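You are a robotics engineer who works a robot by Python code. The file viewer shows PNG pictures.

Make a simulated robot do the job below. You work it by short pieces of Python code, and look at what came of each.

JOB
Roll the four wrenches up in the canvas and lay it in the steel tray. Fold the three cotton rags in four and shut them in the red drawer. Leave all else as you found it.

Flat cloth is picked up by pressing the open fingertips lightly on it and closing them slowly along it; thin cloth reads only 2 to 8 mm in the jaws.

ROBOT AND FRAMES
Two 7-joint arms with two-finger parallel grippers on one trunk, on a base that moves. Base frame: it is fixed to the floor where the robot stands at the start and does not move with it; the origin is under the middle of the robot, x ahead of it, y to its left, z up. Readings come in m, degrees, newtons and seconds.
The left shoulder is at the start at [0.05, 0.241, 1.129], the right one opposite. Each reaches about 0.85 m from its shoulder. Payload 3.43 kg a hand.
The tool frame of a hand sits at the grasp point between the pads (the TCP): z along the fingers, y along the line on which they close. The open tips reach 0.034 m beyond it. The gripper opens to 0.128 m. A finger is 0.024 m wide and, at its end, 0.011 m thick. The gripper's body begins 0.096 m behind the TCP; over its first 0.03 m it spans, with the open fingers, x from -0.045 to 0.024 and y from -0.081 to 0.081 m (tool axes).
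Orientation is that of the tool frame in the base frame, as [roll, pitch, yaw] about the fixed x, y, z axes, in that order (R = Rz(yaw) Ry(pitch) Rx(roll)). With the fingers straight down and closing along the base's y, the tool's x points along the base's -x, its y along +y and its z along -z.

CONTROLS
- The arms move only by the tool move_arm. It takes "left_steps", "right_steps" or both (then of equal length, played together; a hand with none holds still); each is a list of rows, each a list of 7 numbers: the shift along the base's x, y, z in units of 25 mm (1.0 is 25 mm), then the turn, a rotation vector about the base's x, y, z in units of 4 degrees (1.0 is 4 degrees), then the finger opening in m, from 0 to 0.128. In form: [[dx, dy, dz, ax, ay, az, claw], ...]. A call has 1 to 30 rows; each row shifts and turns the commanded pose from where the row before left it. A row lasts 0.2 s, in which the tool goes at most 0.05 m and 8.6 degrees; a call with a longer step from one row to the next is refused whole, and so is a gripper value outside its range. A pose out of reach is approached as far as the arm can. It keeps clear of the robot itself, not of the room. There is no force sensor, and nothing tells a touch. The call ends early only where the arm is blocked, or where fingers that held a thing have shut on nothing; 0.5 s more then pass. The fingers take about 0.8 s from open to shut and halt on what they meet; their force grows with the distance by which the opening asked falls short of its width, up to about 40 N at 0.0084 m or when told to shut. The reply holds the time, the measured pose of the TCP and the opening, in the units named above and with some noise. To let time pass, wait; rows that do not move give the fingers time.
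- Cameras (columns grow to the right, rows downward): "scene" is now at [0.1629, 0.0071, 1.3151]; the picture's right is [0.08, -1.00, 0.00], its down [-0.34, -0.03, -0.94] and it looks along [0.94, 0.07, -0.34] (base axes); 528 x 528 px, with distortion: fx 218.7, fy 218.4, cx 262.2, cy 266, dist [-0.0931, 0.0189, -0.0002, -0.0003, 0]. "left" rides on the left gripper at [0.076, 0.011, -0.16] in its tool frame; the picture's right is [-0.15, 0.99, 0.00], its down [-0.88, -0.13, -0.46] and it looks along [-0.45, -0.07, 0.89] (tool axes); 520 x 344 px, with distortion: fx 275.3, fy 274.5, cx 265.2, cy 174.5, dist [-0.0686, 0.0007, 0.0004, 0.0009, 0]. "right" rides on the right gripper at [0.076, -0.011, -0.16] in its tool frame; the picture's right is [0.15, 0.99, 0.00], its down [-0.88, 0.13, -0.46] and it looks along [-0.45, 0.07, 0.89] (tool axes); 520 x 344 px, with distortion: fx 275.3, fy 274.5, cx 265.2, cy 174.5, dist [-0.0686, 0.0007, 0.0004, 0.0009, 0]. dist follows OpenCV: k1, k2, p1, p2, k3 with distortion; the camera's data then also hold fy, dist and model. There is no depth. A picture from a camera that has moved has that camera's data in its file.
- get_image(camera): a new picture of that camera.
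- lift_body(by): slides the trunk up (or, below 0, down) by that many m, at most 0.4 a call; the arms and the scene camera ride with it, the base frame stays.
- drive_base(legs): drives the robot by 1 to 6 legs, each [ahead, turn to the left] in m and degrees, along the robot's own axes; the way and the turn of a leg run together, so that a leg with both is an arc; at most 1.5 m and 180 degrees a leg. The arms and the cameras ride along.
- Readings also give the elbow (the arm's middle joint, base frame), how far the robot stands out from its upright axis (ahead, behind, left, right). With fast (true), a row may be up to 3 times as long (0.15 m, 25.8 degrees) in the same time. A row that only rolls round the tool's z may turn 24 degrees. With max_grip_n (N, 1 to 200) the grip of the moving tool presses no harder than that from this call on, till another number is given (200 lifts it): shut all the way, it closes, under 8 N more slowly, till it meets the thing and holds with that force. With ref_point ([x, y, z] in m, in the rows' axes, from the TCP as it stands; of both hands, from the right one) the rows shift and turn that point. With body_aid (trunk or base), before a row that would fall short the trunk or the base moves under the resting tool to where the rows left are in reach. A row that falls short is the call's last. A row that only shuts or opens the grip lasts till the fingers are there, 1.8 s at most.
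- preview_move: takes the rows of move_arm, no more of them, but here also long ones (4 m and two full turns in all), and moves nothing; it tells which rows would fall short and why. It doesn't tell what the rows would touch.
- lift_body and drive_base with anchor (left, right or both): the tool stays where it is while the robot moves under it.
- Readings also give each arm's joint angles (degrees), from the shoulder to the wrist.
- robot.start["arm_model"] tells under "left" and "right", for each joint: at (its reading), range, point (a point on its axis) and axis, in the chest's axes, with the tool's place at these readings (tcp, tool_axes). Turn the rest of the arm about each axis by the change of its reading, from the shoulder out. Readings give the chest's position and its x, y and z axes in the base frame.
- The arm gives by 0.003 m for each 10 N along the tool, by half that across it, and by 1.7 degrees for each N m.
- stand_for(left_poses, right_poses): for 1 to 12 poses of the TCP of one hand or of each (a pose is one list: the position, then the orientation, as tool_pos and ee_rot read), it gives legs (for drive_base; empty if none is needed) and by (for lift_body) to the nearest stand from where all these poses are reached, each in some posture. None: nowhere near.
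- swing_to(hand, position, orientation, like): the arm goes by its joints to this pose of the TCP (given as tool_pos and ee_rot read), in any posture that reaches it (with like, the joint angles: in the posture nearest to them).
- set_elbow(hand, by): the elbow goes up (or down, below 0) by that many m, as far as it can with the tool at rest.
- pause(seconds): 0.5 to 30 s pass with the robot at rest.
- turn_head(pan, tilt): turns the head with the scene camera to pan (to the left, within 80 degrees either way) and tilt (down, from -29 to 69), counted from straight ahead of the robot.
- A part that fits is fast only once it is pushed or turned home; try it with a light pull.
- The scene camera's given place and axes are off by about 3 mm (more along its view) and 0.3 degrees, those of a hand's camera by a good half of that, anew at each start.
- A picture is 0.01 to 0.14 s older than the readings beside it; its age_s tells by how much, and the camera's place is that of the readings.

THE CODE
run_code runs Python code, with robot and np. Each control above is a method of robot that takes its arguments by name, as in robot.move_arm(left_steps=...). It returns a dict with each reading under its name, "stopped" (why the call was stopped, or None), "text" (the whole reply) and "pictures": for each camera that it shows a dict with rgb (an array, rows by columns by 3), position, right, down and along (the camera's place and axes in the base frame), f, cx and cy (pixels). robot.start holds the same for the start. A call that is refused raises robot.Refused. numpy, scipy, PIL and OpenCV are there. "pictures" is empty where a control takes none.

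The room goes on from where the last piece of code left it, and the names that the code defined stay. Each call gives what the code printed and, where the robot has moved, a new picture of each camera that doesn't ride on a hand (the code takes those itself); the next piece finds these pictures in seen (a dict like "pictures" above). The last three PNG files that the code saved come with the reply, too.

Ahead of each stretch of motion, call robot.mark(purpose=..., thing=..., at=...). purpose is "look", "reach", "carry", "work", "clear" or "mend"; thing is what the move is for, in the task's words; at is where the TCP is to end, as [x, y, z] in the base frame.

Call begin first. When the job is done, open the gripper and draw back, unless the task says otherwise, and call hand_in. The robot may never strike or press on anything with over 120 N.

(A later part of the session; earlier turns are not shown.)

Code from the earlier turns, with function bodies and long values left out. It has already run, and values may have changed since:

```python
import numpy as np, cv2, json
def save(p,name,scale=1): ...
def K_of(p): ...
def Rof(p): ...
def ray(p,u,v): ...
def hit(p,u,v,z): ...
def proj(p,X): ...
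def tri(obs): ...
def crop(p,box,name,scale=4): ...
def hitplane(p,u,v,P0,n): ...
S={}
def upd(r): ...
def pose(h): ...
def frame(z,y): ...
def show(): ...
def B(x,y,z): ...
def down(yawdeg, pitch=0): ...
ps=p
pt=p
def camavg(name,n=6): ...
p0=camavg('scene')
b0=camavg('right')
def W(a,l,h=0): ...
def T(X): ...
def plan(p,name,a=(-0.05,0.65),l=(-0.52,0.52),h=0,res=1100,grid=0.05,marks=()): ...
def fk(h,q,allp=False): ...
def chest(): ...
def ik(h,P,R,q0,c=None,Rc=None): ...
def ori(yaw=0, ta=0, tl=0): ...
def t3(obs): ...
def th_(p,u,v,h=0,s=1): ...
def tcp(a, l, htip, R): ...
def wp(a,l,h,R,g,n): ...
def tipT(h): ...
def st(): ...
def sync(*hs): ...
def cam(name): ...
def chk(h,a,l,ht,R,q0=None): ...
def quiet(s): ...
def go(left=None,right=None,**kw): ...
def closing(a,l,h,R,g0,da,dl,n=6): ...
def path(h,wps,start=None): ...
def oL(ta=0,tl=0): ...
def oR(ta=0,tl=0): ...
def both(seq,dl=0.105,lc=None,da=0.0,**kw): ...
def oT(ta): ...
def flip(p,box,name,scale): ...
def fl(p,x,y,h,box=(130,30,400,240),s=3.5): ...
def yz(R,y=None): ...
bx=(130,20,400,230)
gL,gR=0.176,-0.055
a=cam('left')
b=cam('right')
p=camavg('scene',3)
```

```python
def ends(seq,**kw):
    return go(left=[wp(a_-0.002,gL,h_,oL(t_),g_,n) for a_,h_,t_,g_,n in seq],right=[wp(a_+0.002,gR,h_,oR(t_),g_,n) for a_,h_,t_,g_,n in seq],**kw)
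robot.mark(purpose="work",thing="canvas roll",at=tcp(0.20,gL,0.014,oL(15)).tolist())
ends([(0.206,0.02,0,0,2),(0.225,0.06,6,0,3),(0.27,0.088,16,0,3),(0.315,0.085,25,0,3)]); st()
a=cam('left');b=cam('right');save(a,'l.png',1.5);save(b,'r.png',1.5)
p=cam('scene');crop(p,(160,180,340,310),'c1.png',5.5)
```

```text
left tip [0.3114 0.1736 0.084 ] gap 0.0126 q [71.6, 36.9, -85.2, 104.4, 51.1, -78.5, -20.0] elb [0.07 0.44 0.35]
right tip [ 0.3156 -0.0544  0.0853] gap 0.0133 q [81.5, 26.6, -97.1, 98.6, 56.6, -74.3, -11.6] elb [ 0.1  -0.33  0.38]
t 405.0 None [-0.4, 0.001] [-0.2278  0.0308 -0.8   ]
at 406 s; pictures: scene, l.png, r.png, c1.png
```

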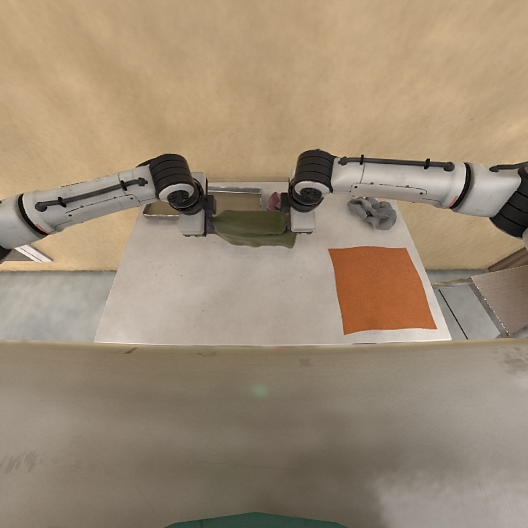

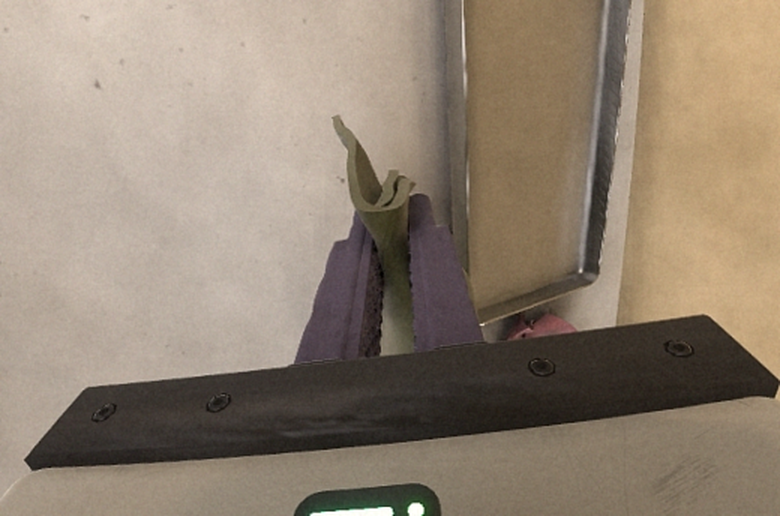

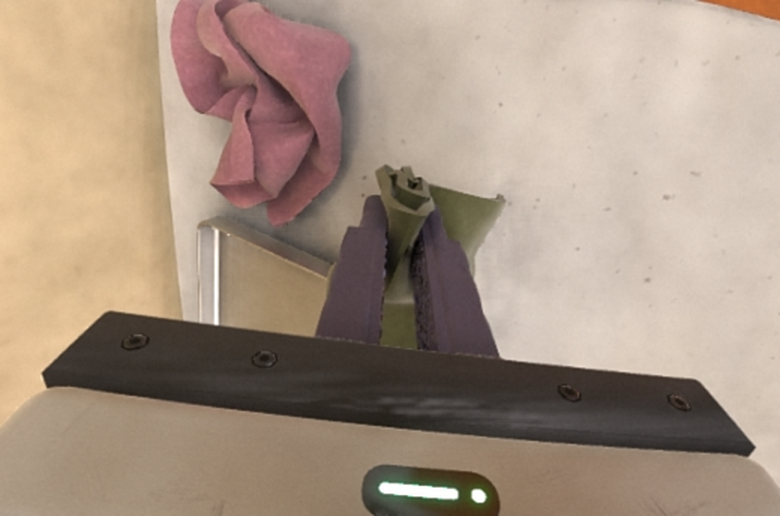

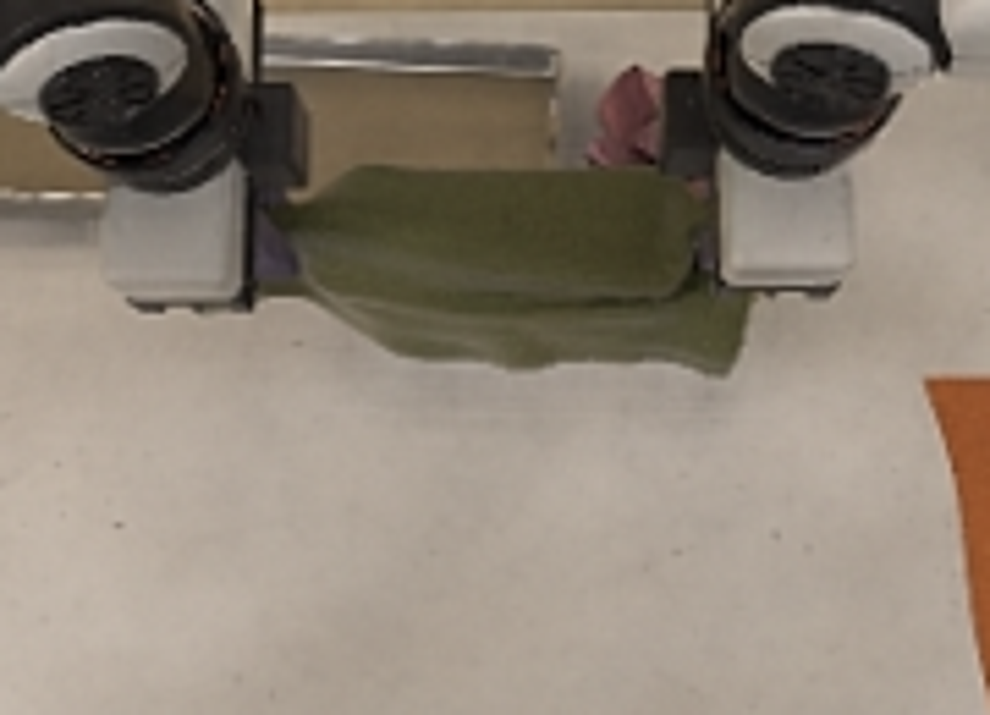

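```python
ends([(0.300,0.066,25,0,2),(0.255,0.046,25,0,4),(0.21,0.026,20,0,4),(0.18,0.013,10,0,3),(0.172,0.007,3,0,2)]); st()
p=cam('scene');crop(p,(160,220,340,350),'c1.png',5.5)
a=cam('left');b=cam('right');save(a,'l.png',1.5);save(b,'r.png',1.5)
```

```text
left tip [0.1714 0.174  0.0079] gap 0.0124 q [63.9, 39.0, -87.8, 110.1, 62.6, -82.6, -17.5] elb [0.05 0.45 0.32]
right tip [ 0.1756 -0.0546  0.0092] gap 0.0133 q [73.3, 28.5, -98.5, 105.1, 67.5, -77.2, -9.8] elb [ 0.09 -0.34  0.34]
t 409.0 None [-0.4, 0.001] [-0.2278  0.0308 -0.8   ]
at 409 s; pictures: scene, c1.png, l.png, r.png
```

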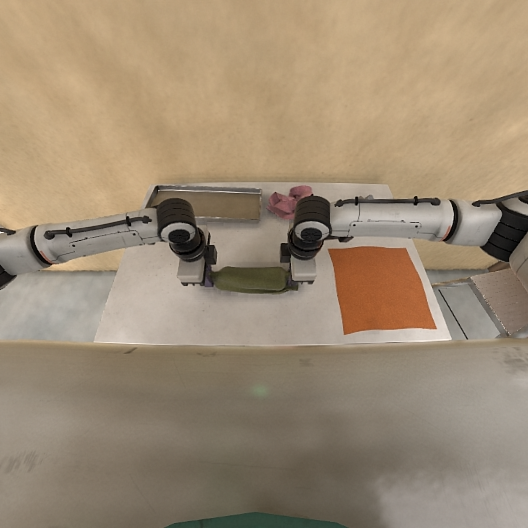

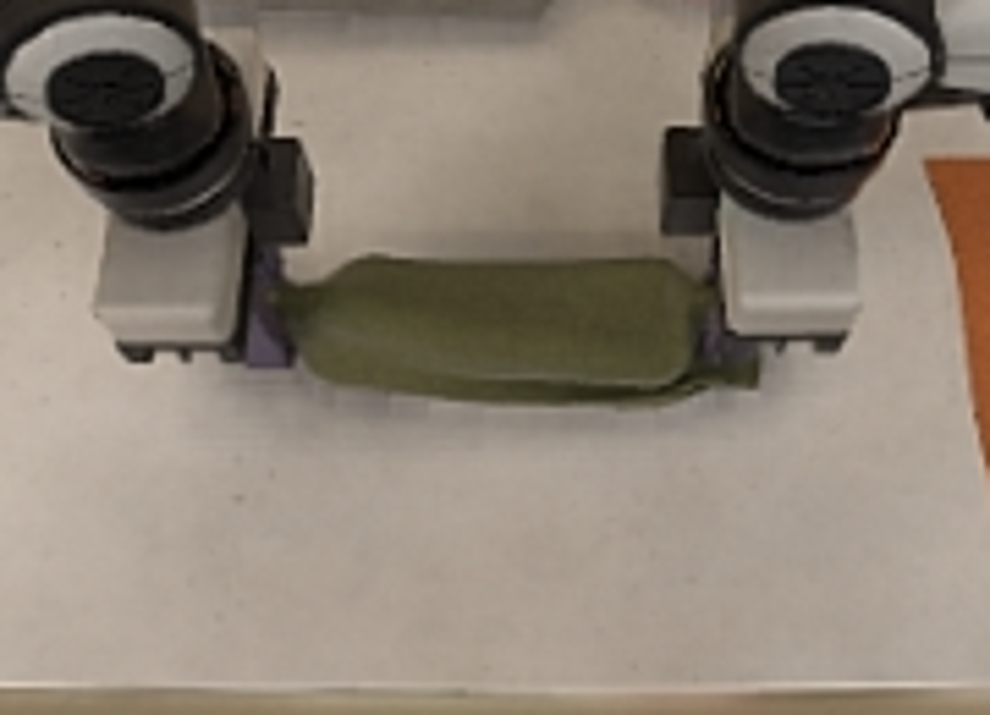

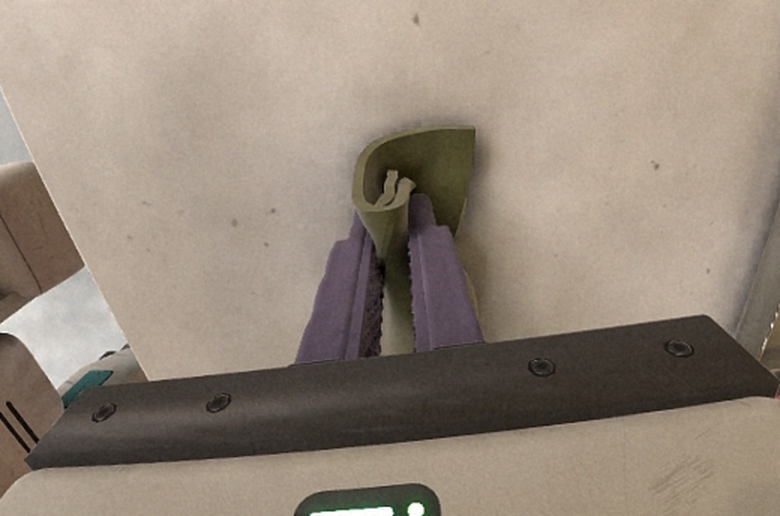

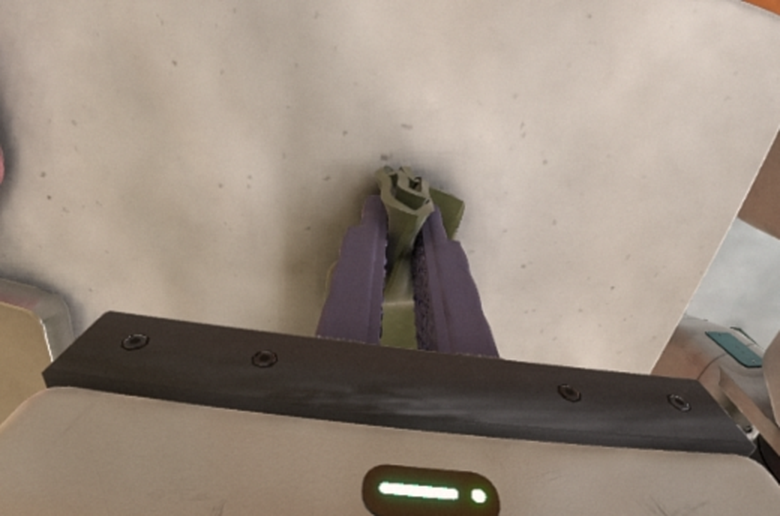

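```python
ends([(0.170,0.0085,2,0.04,4),(0.170,0.010,0,0.10,5)])
go(left=[wp(0.168,0.195,0.05,oL(0,-25),0.10,5)],right=[wp(0.172,-0.07,0.05,oR(0,28),0.10,5)]); st()
a=camavg('left',3);b=camavg('right',3);p=camavg('scene',3)
flip(a,bx,'l.png',3.5);flip(b,bx,'r.png',3.5)
plan(p,'plan.png',a=(0.03,0.33),l=(-0.15,0.30),res=900,h=0.01,grid=0.02)
```

```text
left tip [0.1675 0.1945 0.0502] gap 0.0994 q [58.5, 59.8, -77.1, 111.7, 87.3, -63.0, -43.6] elb [-0.03  0.53  0.34]
right tip [ 0.1714 -0.0707  0.0515] gap 0.0996 q [67.3, 52.1, -88.3, 110.5, 87.7, -56.1, -36.7] elb [ 0.01 -0.44  0.35]
t 413.3 None [-0.4, 0.001] [-0.2278  0.0307 -0.8   ]
at 413 s; pictures: scene, l.png, r.png, plan.png
```

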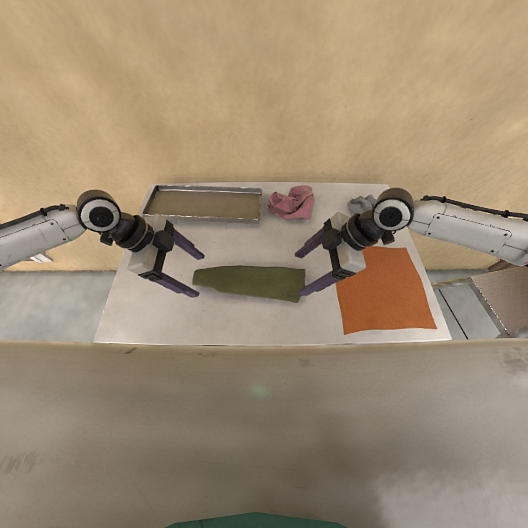

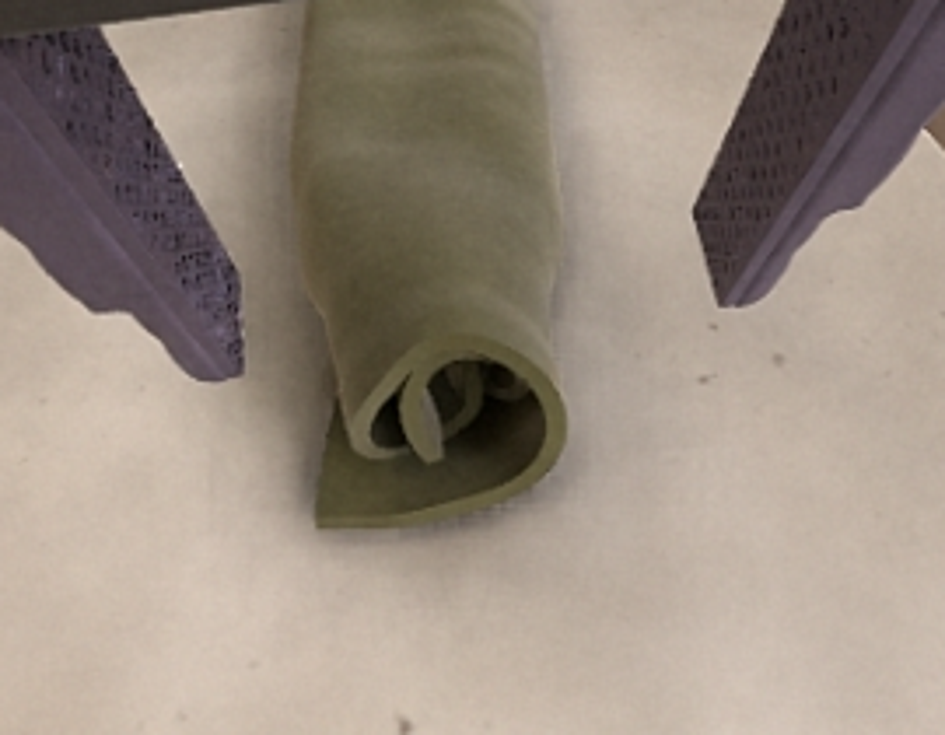

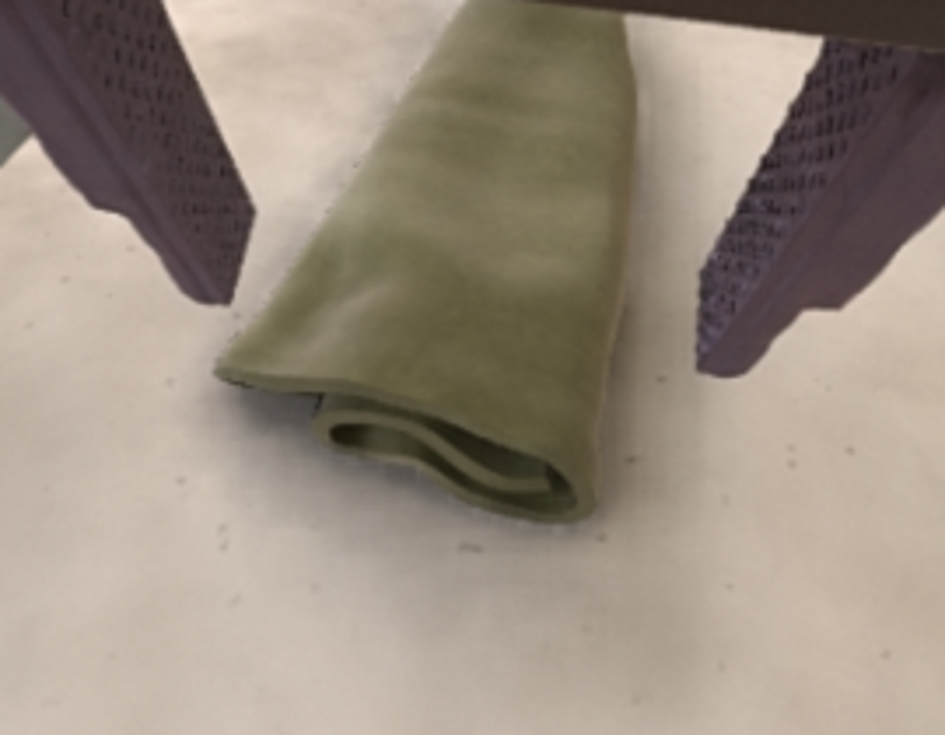

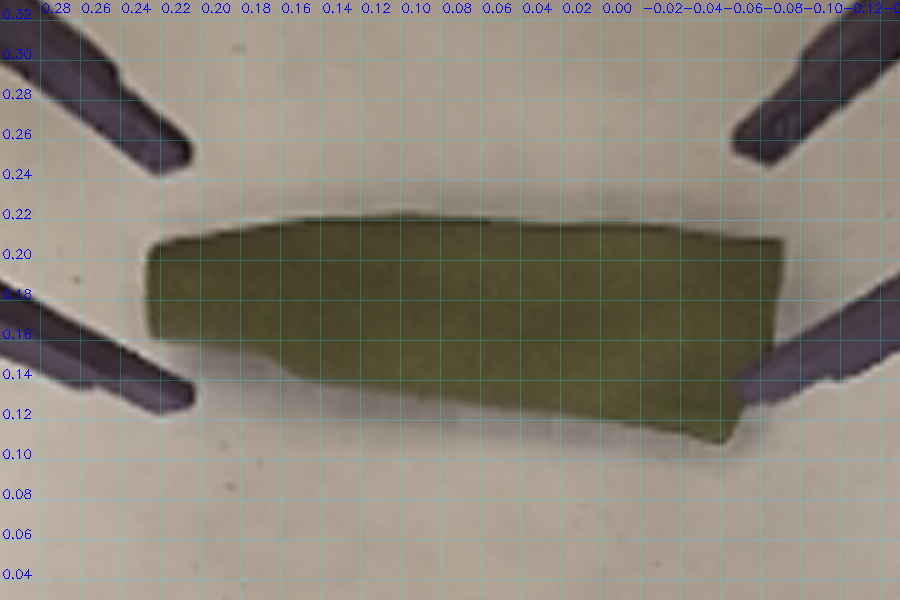

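```python
print('L',fl(a,317,525,0.003,bx),fl(a,566,425,0.015,bx),fl(a,335,380,0.012,bx),fl(a,555,290,0.012,bx))
print('R',fl(b,215,372,0.005,bx),fl(b,270,300,0.005,bx),fl(b,597,495,0.008,bx),fl(b,606,370,0.008,bx))
gL,gR=0.181,-0.051
robot.mark(purpose="reach",thing="canvas roll",at=tcp(0.178,gL,0.001,oL()).tolist())
go(left=[wp(0.177,gL,0.04,oL(),0.085,4),wp(0.177,gL,0.010,oL(),0.085,2),wp(0.177,gL,0.0005,oL(),0.085,2)],
   right=[wp(0.161,gR,0.04,oR(0,4),0.12,4),wp(0.161,gR,0.010,oR(0,4),0.12,2),wp(0.161,gR,0.0005,oR(0,4),0.12,2)]); st()
a=cam('left');b=cam('right');save(a,'l.png',1.5);save(b,'r.png',1.5)
```

```text
L [0.2077 0.2145 0.003 ] [0.1481 0.2059 0.015 ] [0.2014 0.1793 0.012 ] [0.1412 0.1582 0.012 ]
R [ 0.1079 -0.064   0.005 ] [ 0.1134 -0.0344  0.005 ] [ 0.2058 -0.0866  0.008 ] [ 0.2071 -0.0461  0.008 ]
left tip [0.177  0.1806 0.0005] gap 0.0849 q [64.9, 38.4, -88.3, 105.2, 67.1, -81.8, -21.8] elb [0.05 0.45 0.32]
right tip [ 0.1605 -0.052   0.0015] gap 0.1198 q [72.2, 30.5, -98.2, 104.9, 71.4, -74.0, -12.7] elb [ 0.08 -0.35  0.34]
t 415.2 None [-0.4, 0.001] [-0.2278  0.0308 -0.8   ]
at 415 s; pictures: scene, l.png, r.png
```

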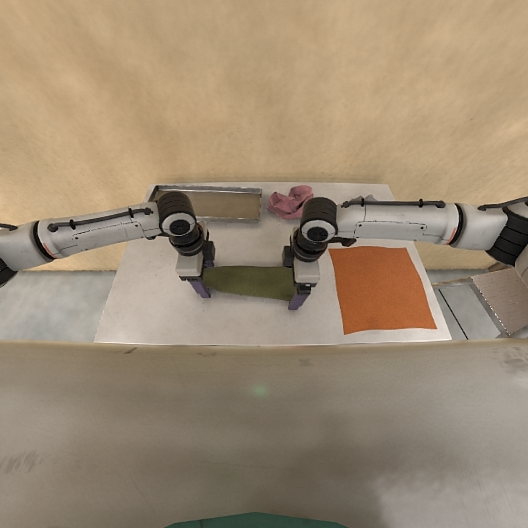

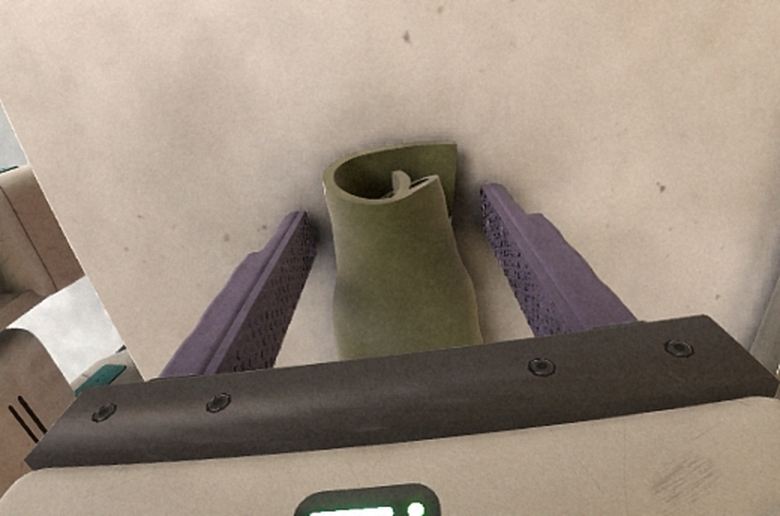

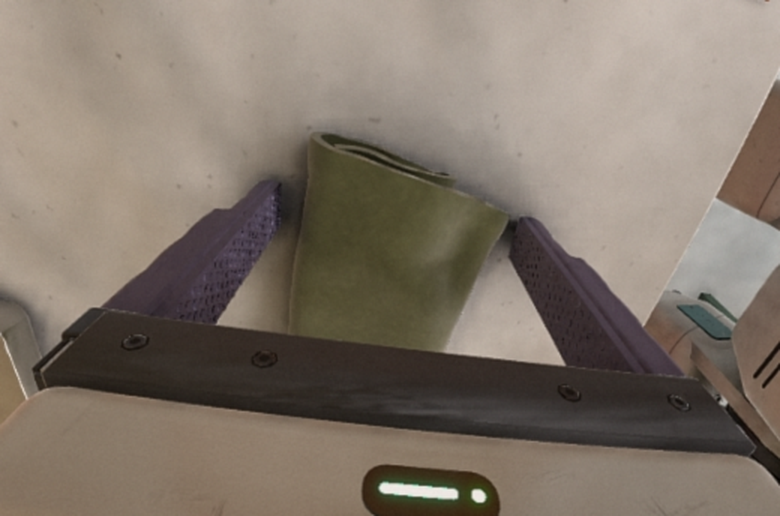

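```python
go(left=[wp(0.176,gL,0.0008,oL(),0.075,4),wp(0.176,gL,0.0008,oL(),0.03,6),(None,None,0,2),(None,None,0,2)],
   right=[wp(0.174,gR,0.001,oR(0,4),0.075,4),wp(0.174,gR,0.001,oR(0,4),0.03,6),(None,None,0,2),(None,None,0,2)]); st()
robot.mark(purpose="carry",thing="canvas roll",at=tcp(0.477,0.345,0.022,oL(27)).tolist())
go(left=[wp(0.178,gL+0.001,0.035,oL(),0,4)],right=[wp(0.176,gR,0.035,oR(0,4),0,4)]); st()
a=cam('left');b=cam('right');save(a,'l.png',1.5);save(b,'r.png',1.5)
p=cam('scene');crop(p,(160,220,340,350),'c1.png',5.5)
```

```text
left tip [0.176  0.1796 0.0018] gap 0.0137 q [64.8, 38.7, -88.1, 105.6, 67.2, -81.7, -21.9] elb [0.05 0.45 0.32]
right tip [ 0.1737 -0.0502  0.0027] gap 0.0171 q [72.3, 29.8, -97.5, 102.4, 72.2, -73.8, -14.6] elb [ 0.08 -0.35  0.34]
t 420.6 None [-0.4, 0.001] [-0.2278  0.0308 -0.8   ]
left tip [0.1783 0.1814 0.0354] gap 0.0132 q [67.7, 39.6, -85.8, 108.1, 70.6, -85.5, -21.5] elb [0.05 0.45 0.33]
right tip [ 0.1752 -0.0514  0.0354] gap 0.0166 q [75.2, 30.7, -95.2, 104.9, 75.3, -77.4, -14.1] elb [ 0.08 -0.35  0.36]
t 422.0 None [-0.4, 0.001] [-0.2278  0.0308 -0.8   ]
at 422 s; pictures: scene, l.png, r.png, c1.png
```

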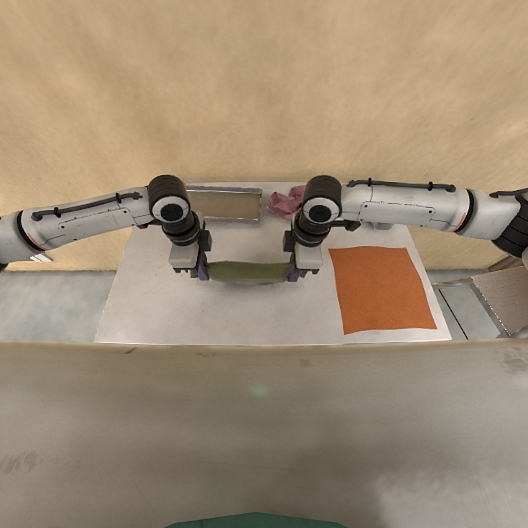

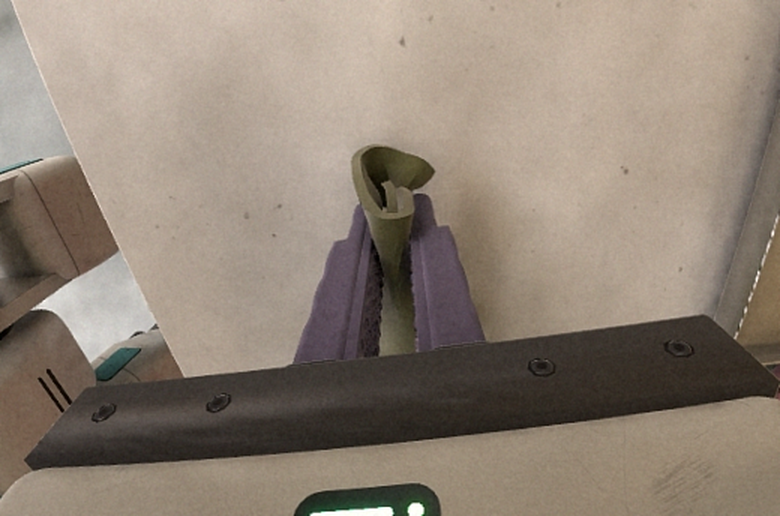

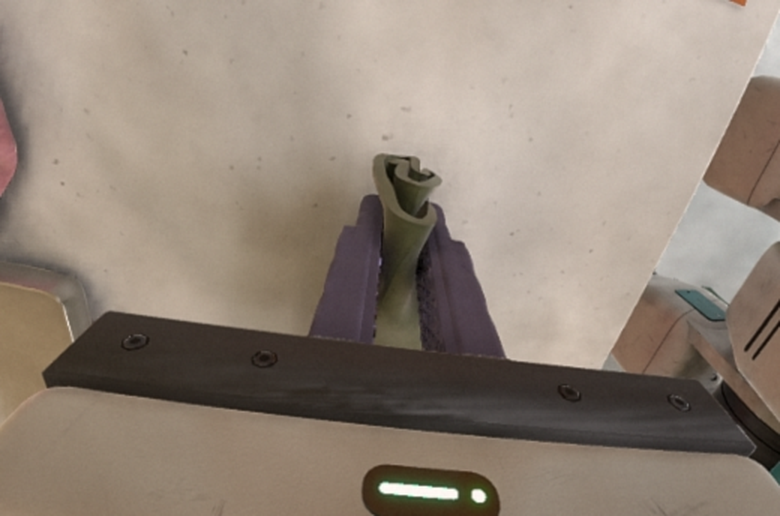

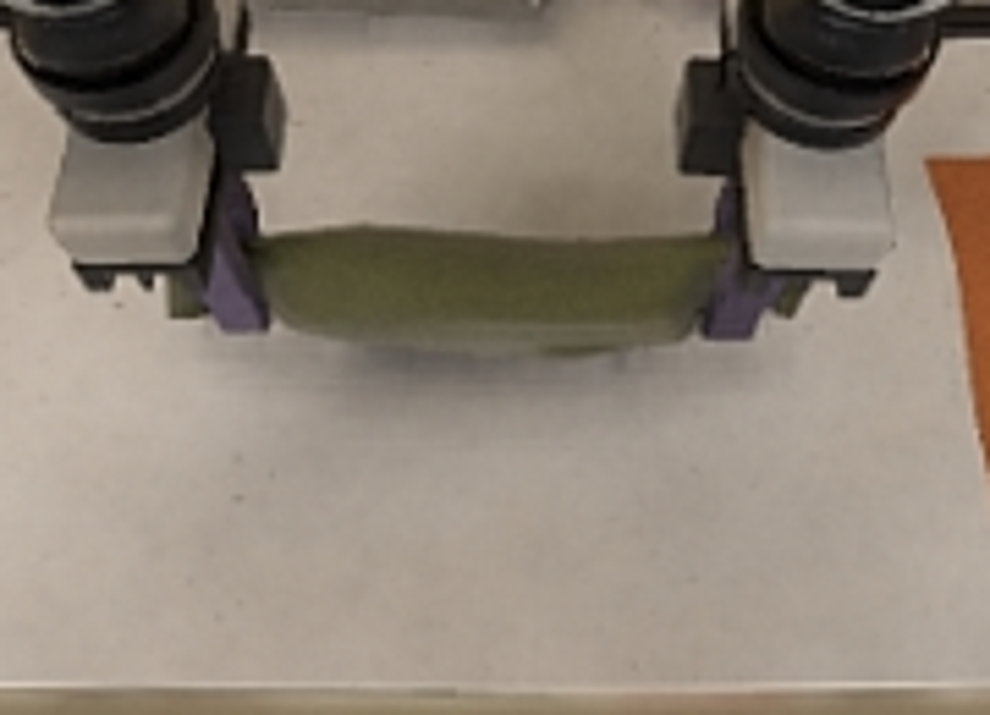

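```python
HS=0.1165
def rollwp(ac,lc,h,ta,tlR,yw,g,n):
    y=np.radians(yw);d=np.array([-np.sin(y),np.cos(y)])*HS
    return wp(ac+d[0],lc+d[1],h,yz(oL(ta),yw),g,n),wp(ac-d[0],lc-d[1],h,yz(oR(ta,tlR),yw),g,n)
seq=[(0.24,0.14,0.075,9,11,-2,0,6),(0.35,0.22,0.085,20,22,-4.4,0,7),(0.505,0.229,0.085,39,28,-4.4,0,8)]
seq2=[(0.503,0.229,0.055,38,28,-4.4,0,3),(0.468,0.232,0.021,29,27,-4.4,0,6)]
ws=[rollwp(*s_) for s_ in seq];ws2=[rollwp(*s_) for s_ in seq2]
go(left=[w[0] for w in ws+ws2],right=[w[1] for w in ws+ws2],preview=True)
for w in ws+ws2:
    for h,x in zip(('left','right'),w):
        q,e,er,_=ik(h,x[0],x[1],S[h+'_joint angles']);print(h,q.round(0),round(e,1),end=' ')
    print()
```

```text
every row is in reach

left [ 72.  50. -83. 107.  69. -82. -34.] 0.0 right [ 78.  23. -92.  99.  71. -73. -11.] 0.0 
left [ 71.  52. -79.  89.  67. -69. -56.] 0.0 right [ 76.  12. -90.  79.  64. -57. -18.] 0.0 
left [ 72.  38. -83.  59.  64. -43. -65.] 0.0 right [ 74.   0. -92.  44.  68. -31. -43.] 0.0 
left [ 70.  36. -83.  55.  65. -41. -67.] 0.0 right [ 71.  -2. -92.  38.  71. -29. -49.] 0.0 
left [ 69.  35. -82.  54.  69. -48. -71.] 0.0 right [ 69.  -3. -89.  37.  76. -36. -52.] 0.0
at 422 s; pictures: scene
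```

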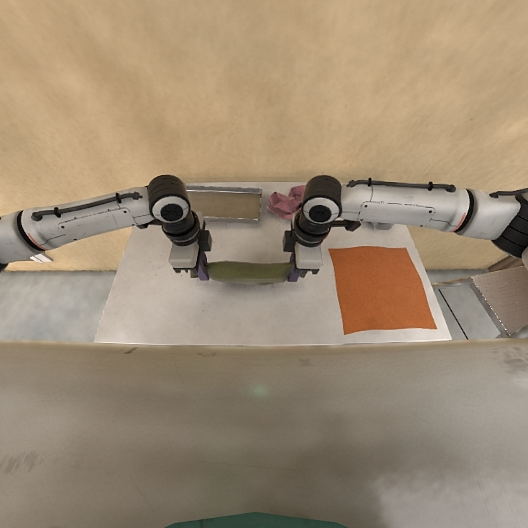

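```python
def rollwp(ac,lc,h,ta,tlR,yw,g,n):
    y=np.radians(yw);d=np.array([-np.sin(y),np.cos(y)])*HS;c=0.018*(np.sin(np.radians(tlR))-np.sin(np.radians(4)))
    return wp(ac+d[0],lc+d[1],h,yz(oL(ta),yw),g,n),wp(ac-d[0],lc-d[1]+c,h+0.002*tlR/28,yz(oR(ta,tlR),yw),g,n)
def rollgo(seq,**kw):
    ws=[rollwp(*s_) for s_ in seq]; return go(left=[w[0] for w in ws],right=[w[1] for w in ws],**kw)
rollgo(seq); st()
a=cam('left');b=cam('right');save(a,'l.png',1.5);save(b,'r.png',1.5)
p=cam('scene');crop(p,(120,140,310,260),'c1.png',5)
```

```text
left tip [0.5128 0.3444 0.0855] gap 0.0127 q [70.2, 37.6, -78.1, 59.3, 62.1, -45.4, -66.6] elb [0.06 0.45 0.34]
right tip [0.495  0.1196 0.0879] gap 0.0154 q [72.1, -1.0, -86.1, 42.3, 64.5, -34.1, -45.7] elb [ 0.11 -0.19  0.33]
t 427.2 None [-0.4, 0.001] [-0.2279  0.0309 -0.8   ]
at 427 s; pictures: scene, l.png, r.png, c1.png
```

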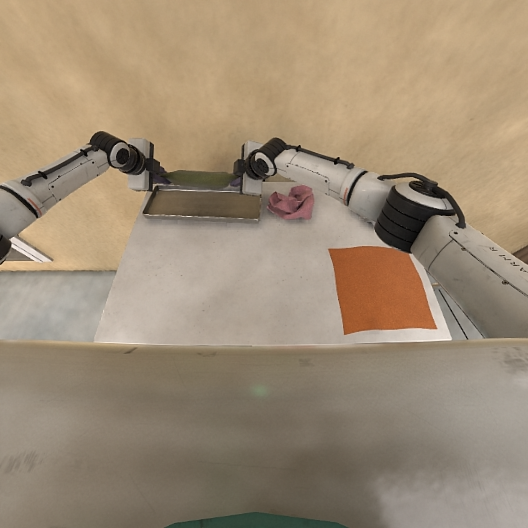

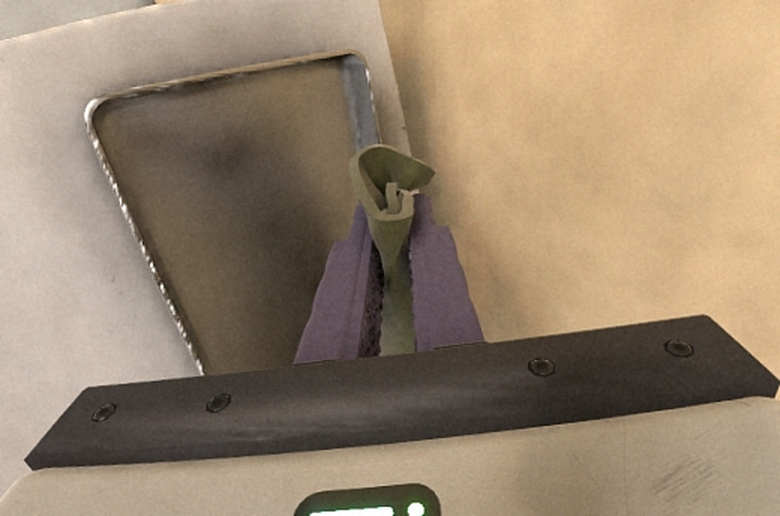

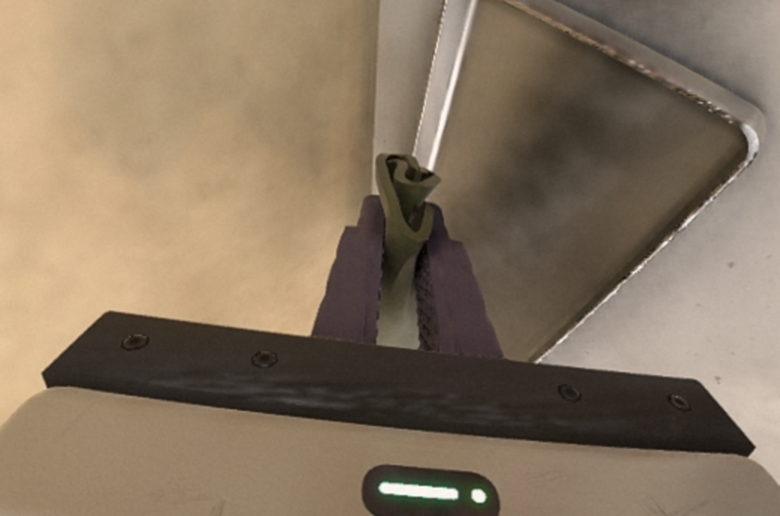

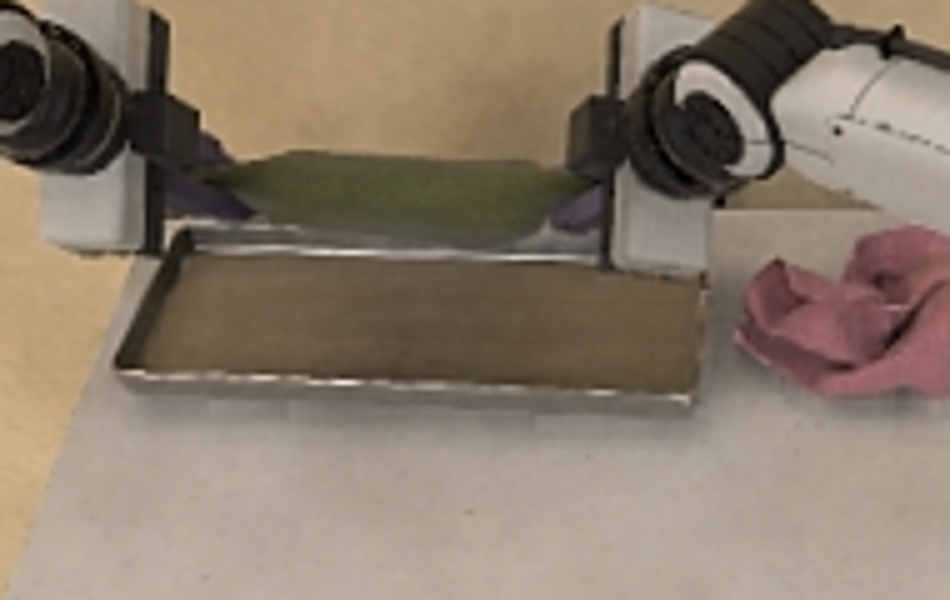

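```python
print(t3([(a,86/1.5,102/1.5),(p,120+115/5,140+372/5)]),t3([(a,366/1.5,53/1.5),(p,120+180/5,140+228/5)]),t3([(b,762/1.5,135/1.5),(p,120+697/5,140+398/5)]))
rollgo([(0.503,0.230,0.055,38,28,-4.4,0,3),(0.472,0.232,0.022,29,27,-4.4,0,6),(0.468,0.232,0.016,26,27,-4.4,0,2)]); st()
a=cam('left');b=cam('right');save(a,'l.png',1.5);save(b,'r.png',1.5)
p=cam('scene');crop(p,(120,140,310,260),'c1.png',5)
```

```text
(array([0.4134, 0.4321, 0.0243]), array([0., 0.])) (array([0.553 , 0.4206, 0.0299]), array([0.0015, 0.0015])) (array([0.3879, 0.0391, 0.02  ]), array([0.0002, 0.0002]))
left tip [0.4766 0.3476 0.0165] gap 0.0127 q [67.6, 32.4, -78.1, 49.4, 68.7, -51.8, -74.6] elb [0.07 0.42 0.33]
right tip [0.4599 0.1224 0.0196] gap 0.0154 q [67.4, -8.0, -80.1, 27.5, 76.1, -39.6, -60.6] elb [ 0.1  -0.15  0.31]
t 430.1 None [-0.4, 0.001] [-0.2278  0.0308 -0.8   ]
at 430 s; pictures: scene, l.png, r.png, c1.png
```

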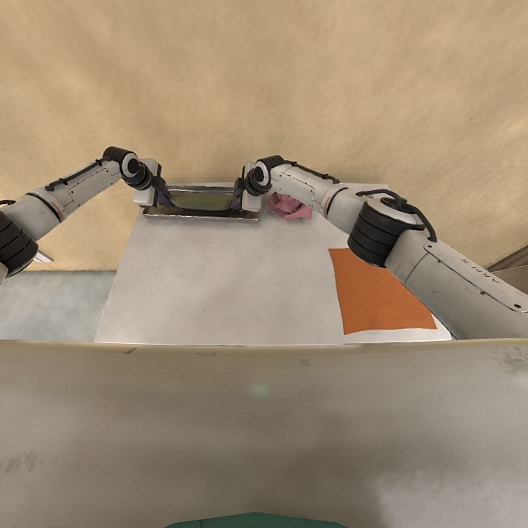

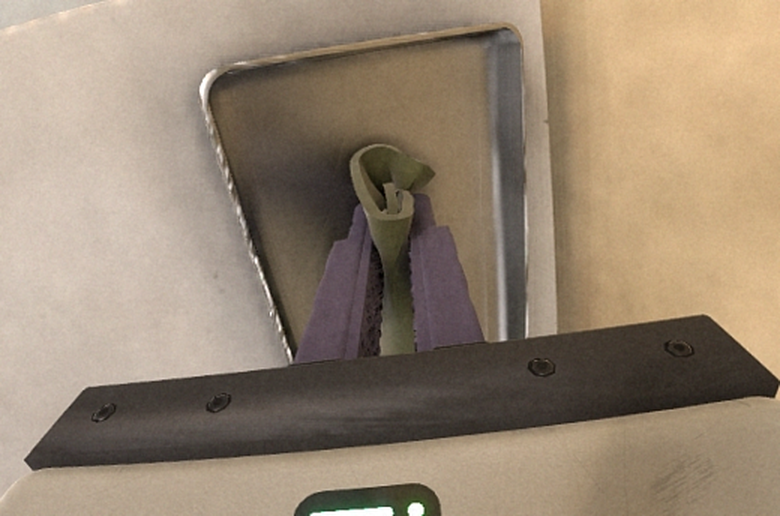

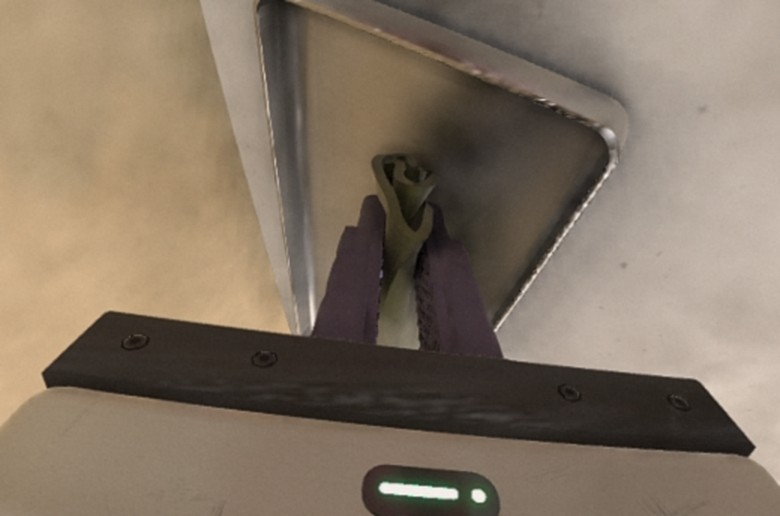

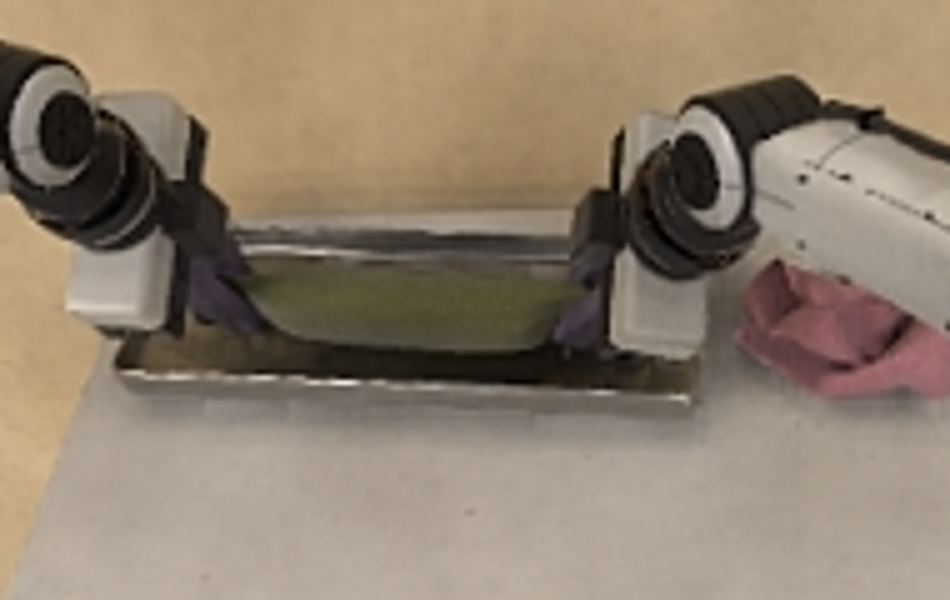

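```python
robot.mark(purpose="clear",thing="canvas roll",at=tcp(0.44,0.37,0.08,oL(26)).tolist())
rollgo([(0.469,0.232,0.022,26,27,-4.4,0.05,4),(0.469,0.232,0.022,26,27,-4.4,0.05,1)])
go(left=[wp(0.462,0.352,0.06,yz(oL(26),-4.4),0.06,3),wp(0.455,0.37,0.075,yz(oL(26,-20),-4.4),0.09,3)],right=[wp(0.445,0.10,0.06,yz(oR(26,27),-4.4),0.06,3),wp(0.44,0.09,0.075,yz(oR(26,30),-4.4),0.09,3)]); st()
a=camavg('left',3);b=camavg('right',3);p=camavg('scene',3)
bx=(130,10,400,220)
flip(a,bx,'l.png',3.5);flip(b,bx,'r.png',3.5);crop(p,(120,140,310,260),'c1.png',5)
```

```text
left tip [0.454  0.3699 0.0751] gap 0.0898 q [67.6, 40.1, -66.2, 43.8, 96.3, -61.2, -105.4] elb [0.05 0.46 0.34]
right tip [0.4402 0.089  0.0766] gap 0.09 q [71.7, 9.3, -84.3, 56.1, 74.7, -43.4, -46.5] elb [ 0.11 -0.24  0.33]
t 433.3 None [-0.4, 0.001] [-0.2278  0.0307 -0.8   ]
at 433 s; pictures: scene, l.png, r.png, c1.png
```

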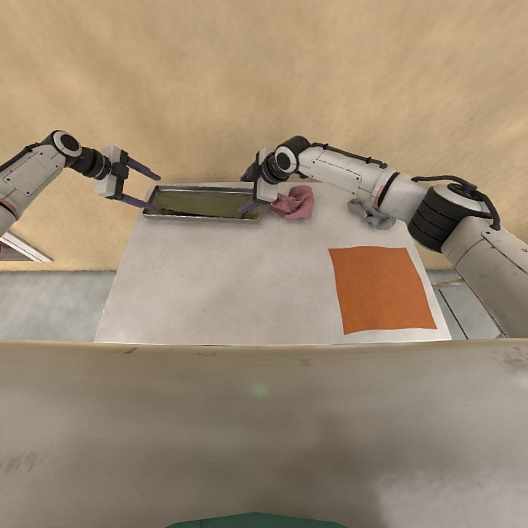

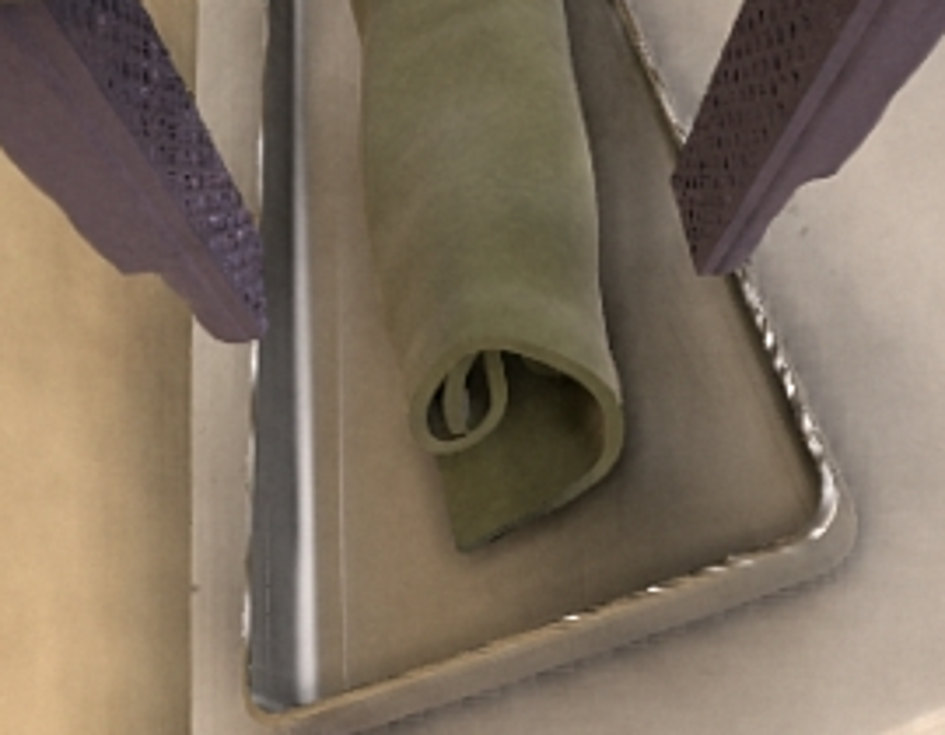

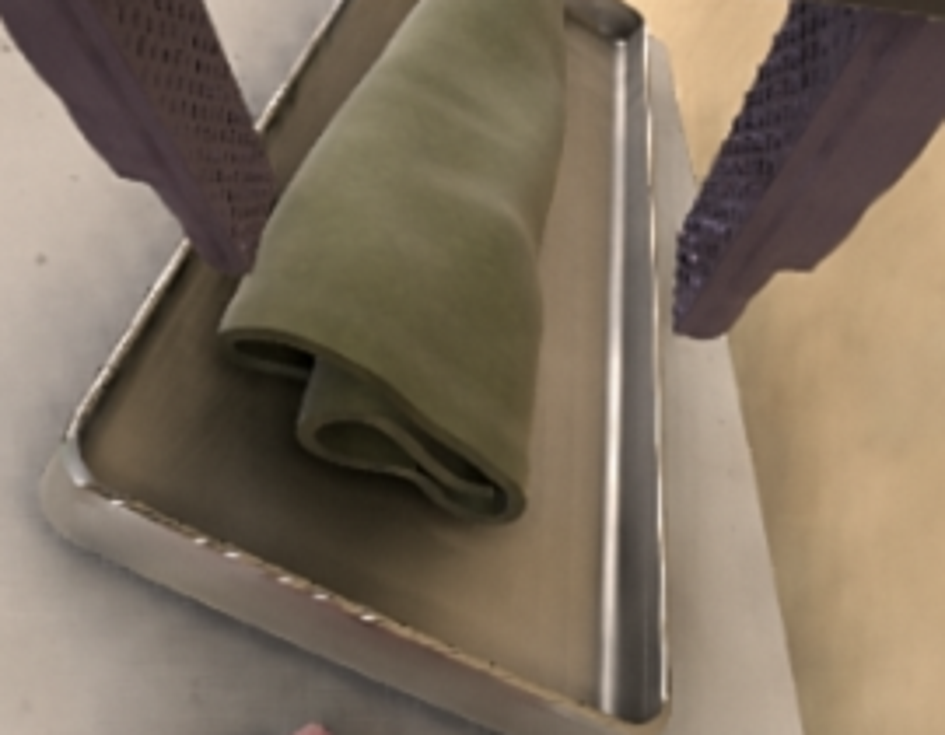

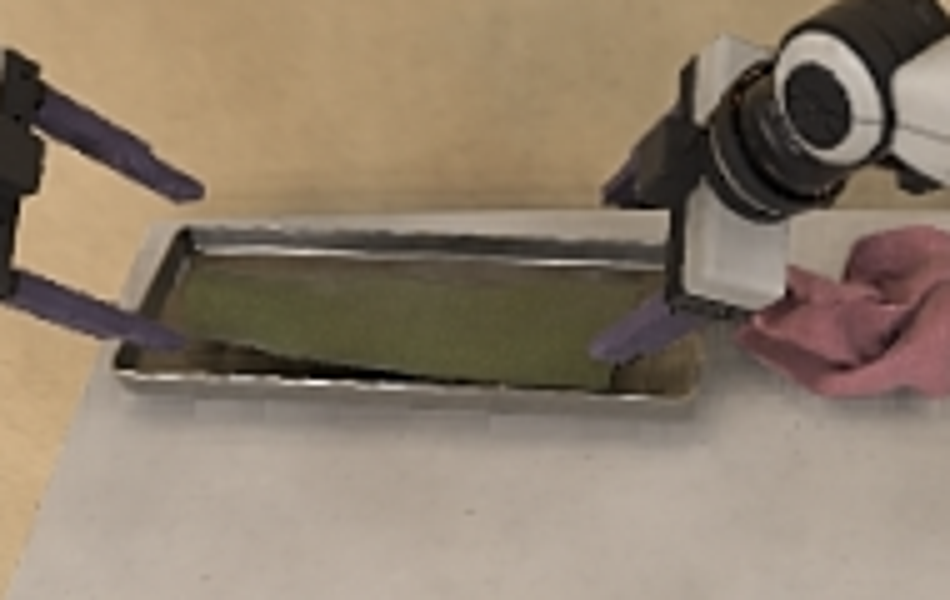

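```python
plan(p,'plan.png',a=(-0.02,0.62),l=(-0.48,0.1),res=870,h=0.002,grid=0.02)
for tl in(-25,-35,-45):
    for (a_,h_,ta) in[(0.268,0.005,0),(0.16,0.11,0),(0.06,0.01,0),(0.02,0.015,-10)]:
        print(tl,end=' ');chk('left',a_,-0.218,h_,oL(ta,tl),q0=[65,0,-85,80,80,-70,-30])
for (a_,h_,ta) in[(0.268,0.005,0),(0.16,0.11,0),(0.06,0.01,0),(0.02,0.015,-10)]:
    chk('right',a_,-0.402,h_,oR(ta,0),q0=[65,60,-85,100,75,-75,-50]);chk('right',a_,-0.402,h_,oR(ta,-12),q0=[65,60,-85,100,75,-75,-50])
print('ladder',t3([(p0,795/2,897/2),(pt,695/2,693/2)]),t3([(p0,980/2,672/2),(b0,30/1.5,125/1.5)]), t3([(pt,636/2,323/2),(ps,213/2,402/2)]))
```

```text
-25 left (0.268, -0.218, 0.005) 6.7 2.5 [ 68. -22. -90.  31.  88. -55. -41.] [0.08 0.14 0.32]
-25 left (0.16, -0.218, 0.11) 0.0 0.0 [ 71. -11. -83.  73.  73. -70.  -8.] [0.1  0.19 0.34]
-25 left (0.06, -0.218, 0.01) 0.0 0.0 [ 56. -10. -92.  84.  54. -66.   5.] [0.07 0.2  0.26]
-25 left (0.02, -0.218, 0.015) 0.0 0.0 [ 55. -10. -90.  84.  63. -67.   4.] [0.06 0.2  0.26]
-35 left (0.268, -0.218, 0.005) 0.0 0.0 [ 62. -18. -78.  33.  84. -53. -50.] [0.07 0.16 0.3 ]
-35 left (0.16, -0.218, 0.11) 0.0 0.0 [ 66.  -4. -80.  81.  69. -62.  -9.] [0.1  0.23 0.3 ]
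-35 left (0.06, -0.218, 0.01) 0.0 0.0 [ 53.  -3. -92.  90.  50. -56.   4.] [0.06 0.24 0.24]
-35 left (0.02, -0.218, 0.015) 0.0 0.0 [ 48.  -3. -87.  91.  57. -59.   2.] [0.05 0.24 0.22]
-45 left (0.268, -0.218, 0.005) 0.0 0.0 [ 56. -12. -73.  39.  88. -48. -58.] [0.07 0.19 0.27]
-45 left (0.16, -0.218, 0.11) 0.0 0.0 [ 59.   2. -78.  86.  68. -54. -14.] [0.09 0.26 0.27]
-45 left (0.06, -0.218, 0.01) 0.0 0.0 [ 40.   4. -83.  94.  45. -50.  -7.] [0.02 0.27 0.19]
-45 left (0.02, -0.218, 0.015) 0.0 0.0 [ 40.   4. -84.  95.  53. -51.  -4.] [0.02 0.27 0.19]
right (0.268, -0.402, 0.005) 0.0 0.0 [ 66.  58. -82.  73.  81. -75. -74.] [-0.01 -0.46  0.36]
right (0.268, -0.402, 0.005) 0.0 0.0 [ 69.  54. -88.  79.  70. -79. -62.] [ 0.   -0.45  0.36]
right (0.16, -0.402, 0.11) 0.0 0.0 [ 72.  81. -79. 107.  85. -84. -64.] [-0.12 -0.51  0.41]
right (0.16, -0.402, 0.11) 0.0 0.0 [ 73.  76. -81. 112.  74. -92. -53.] [-0.09 -0.51  0.4 ]
right (0.06, -0.402, 0.01) 0.0 0.0 [ 60.  92. -91. 119.  74. -62. -59.] [-0.18 -0.52  0.42]
right (0.06, -0.402, 0.01) 0.0 0.0 [ 59.  86. -91. 125.  59. -74. -43.] [-0.15 -0.52  0.41]
right (0.02, -0.402, 0.015) 0.0 0.0 [ 60.  91. -90. 118.  80. -72. -61.] [-0.17 -0.52  0.42]
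right (0.02, -0.402, 0.015) 0.0 0.0 [ 59.  85. -91. 124.  67. -81. -47.] [-0.14 -0.52  0.4 ]
ladder (array([-0.2875, -0.6291, -0.7454]), array([0.0033, 0.0033])) (array([-0.0285, -0.6816, -0.0313]), array([0.0076, 0.0076])) (array([ 0.1454, -0.7292,  0.4965]), array([0.0078, 0.0078]))
at 433 s; pictures: plan.png
```

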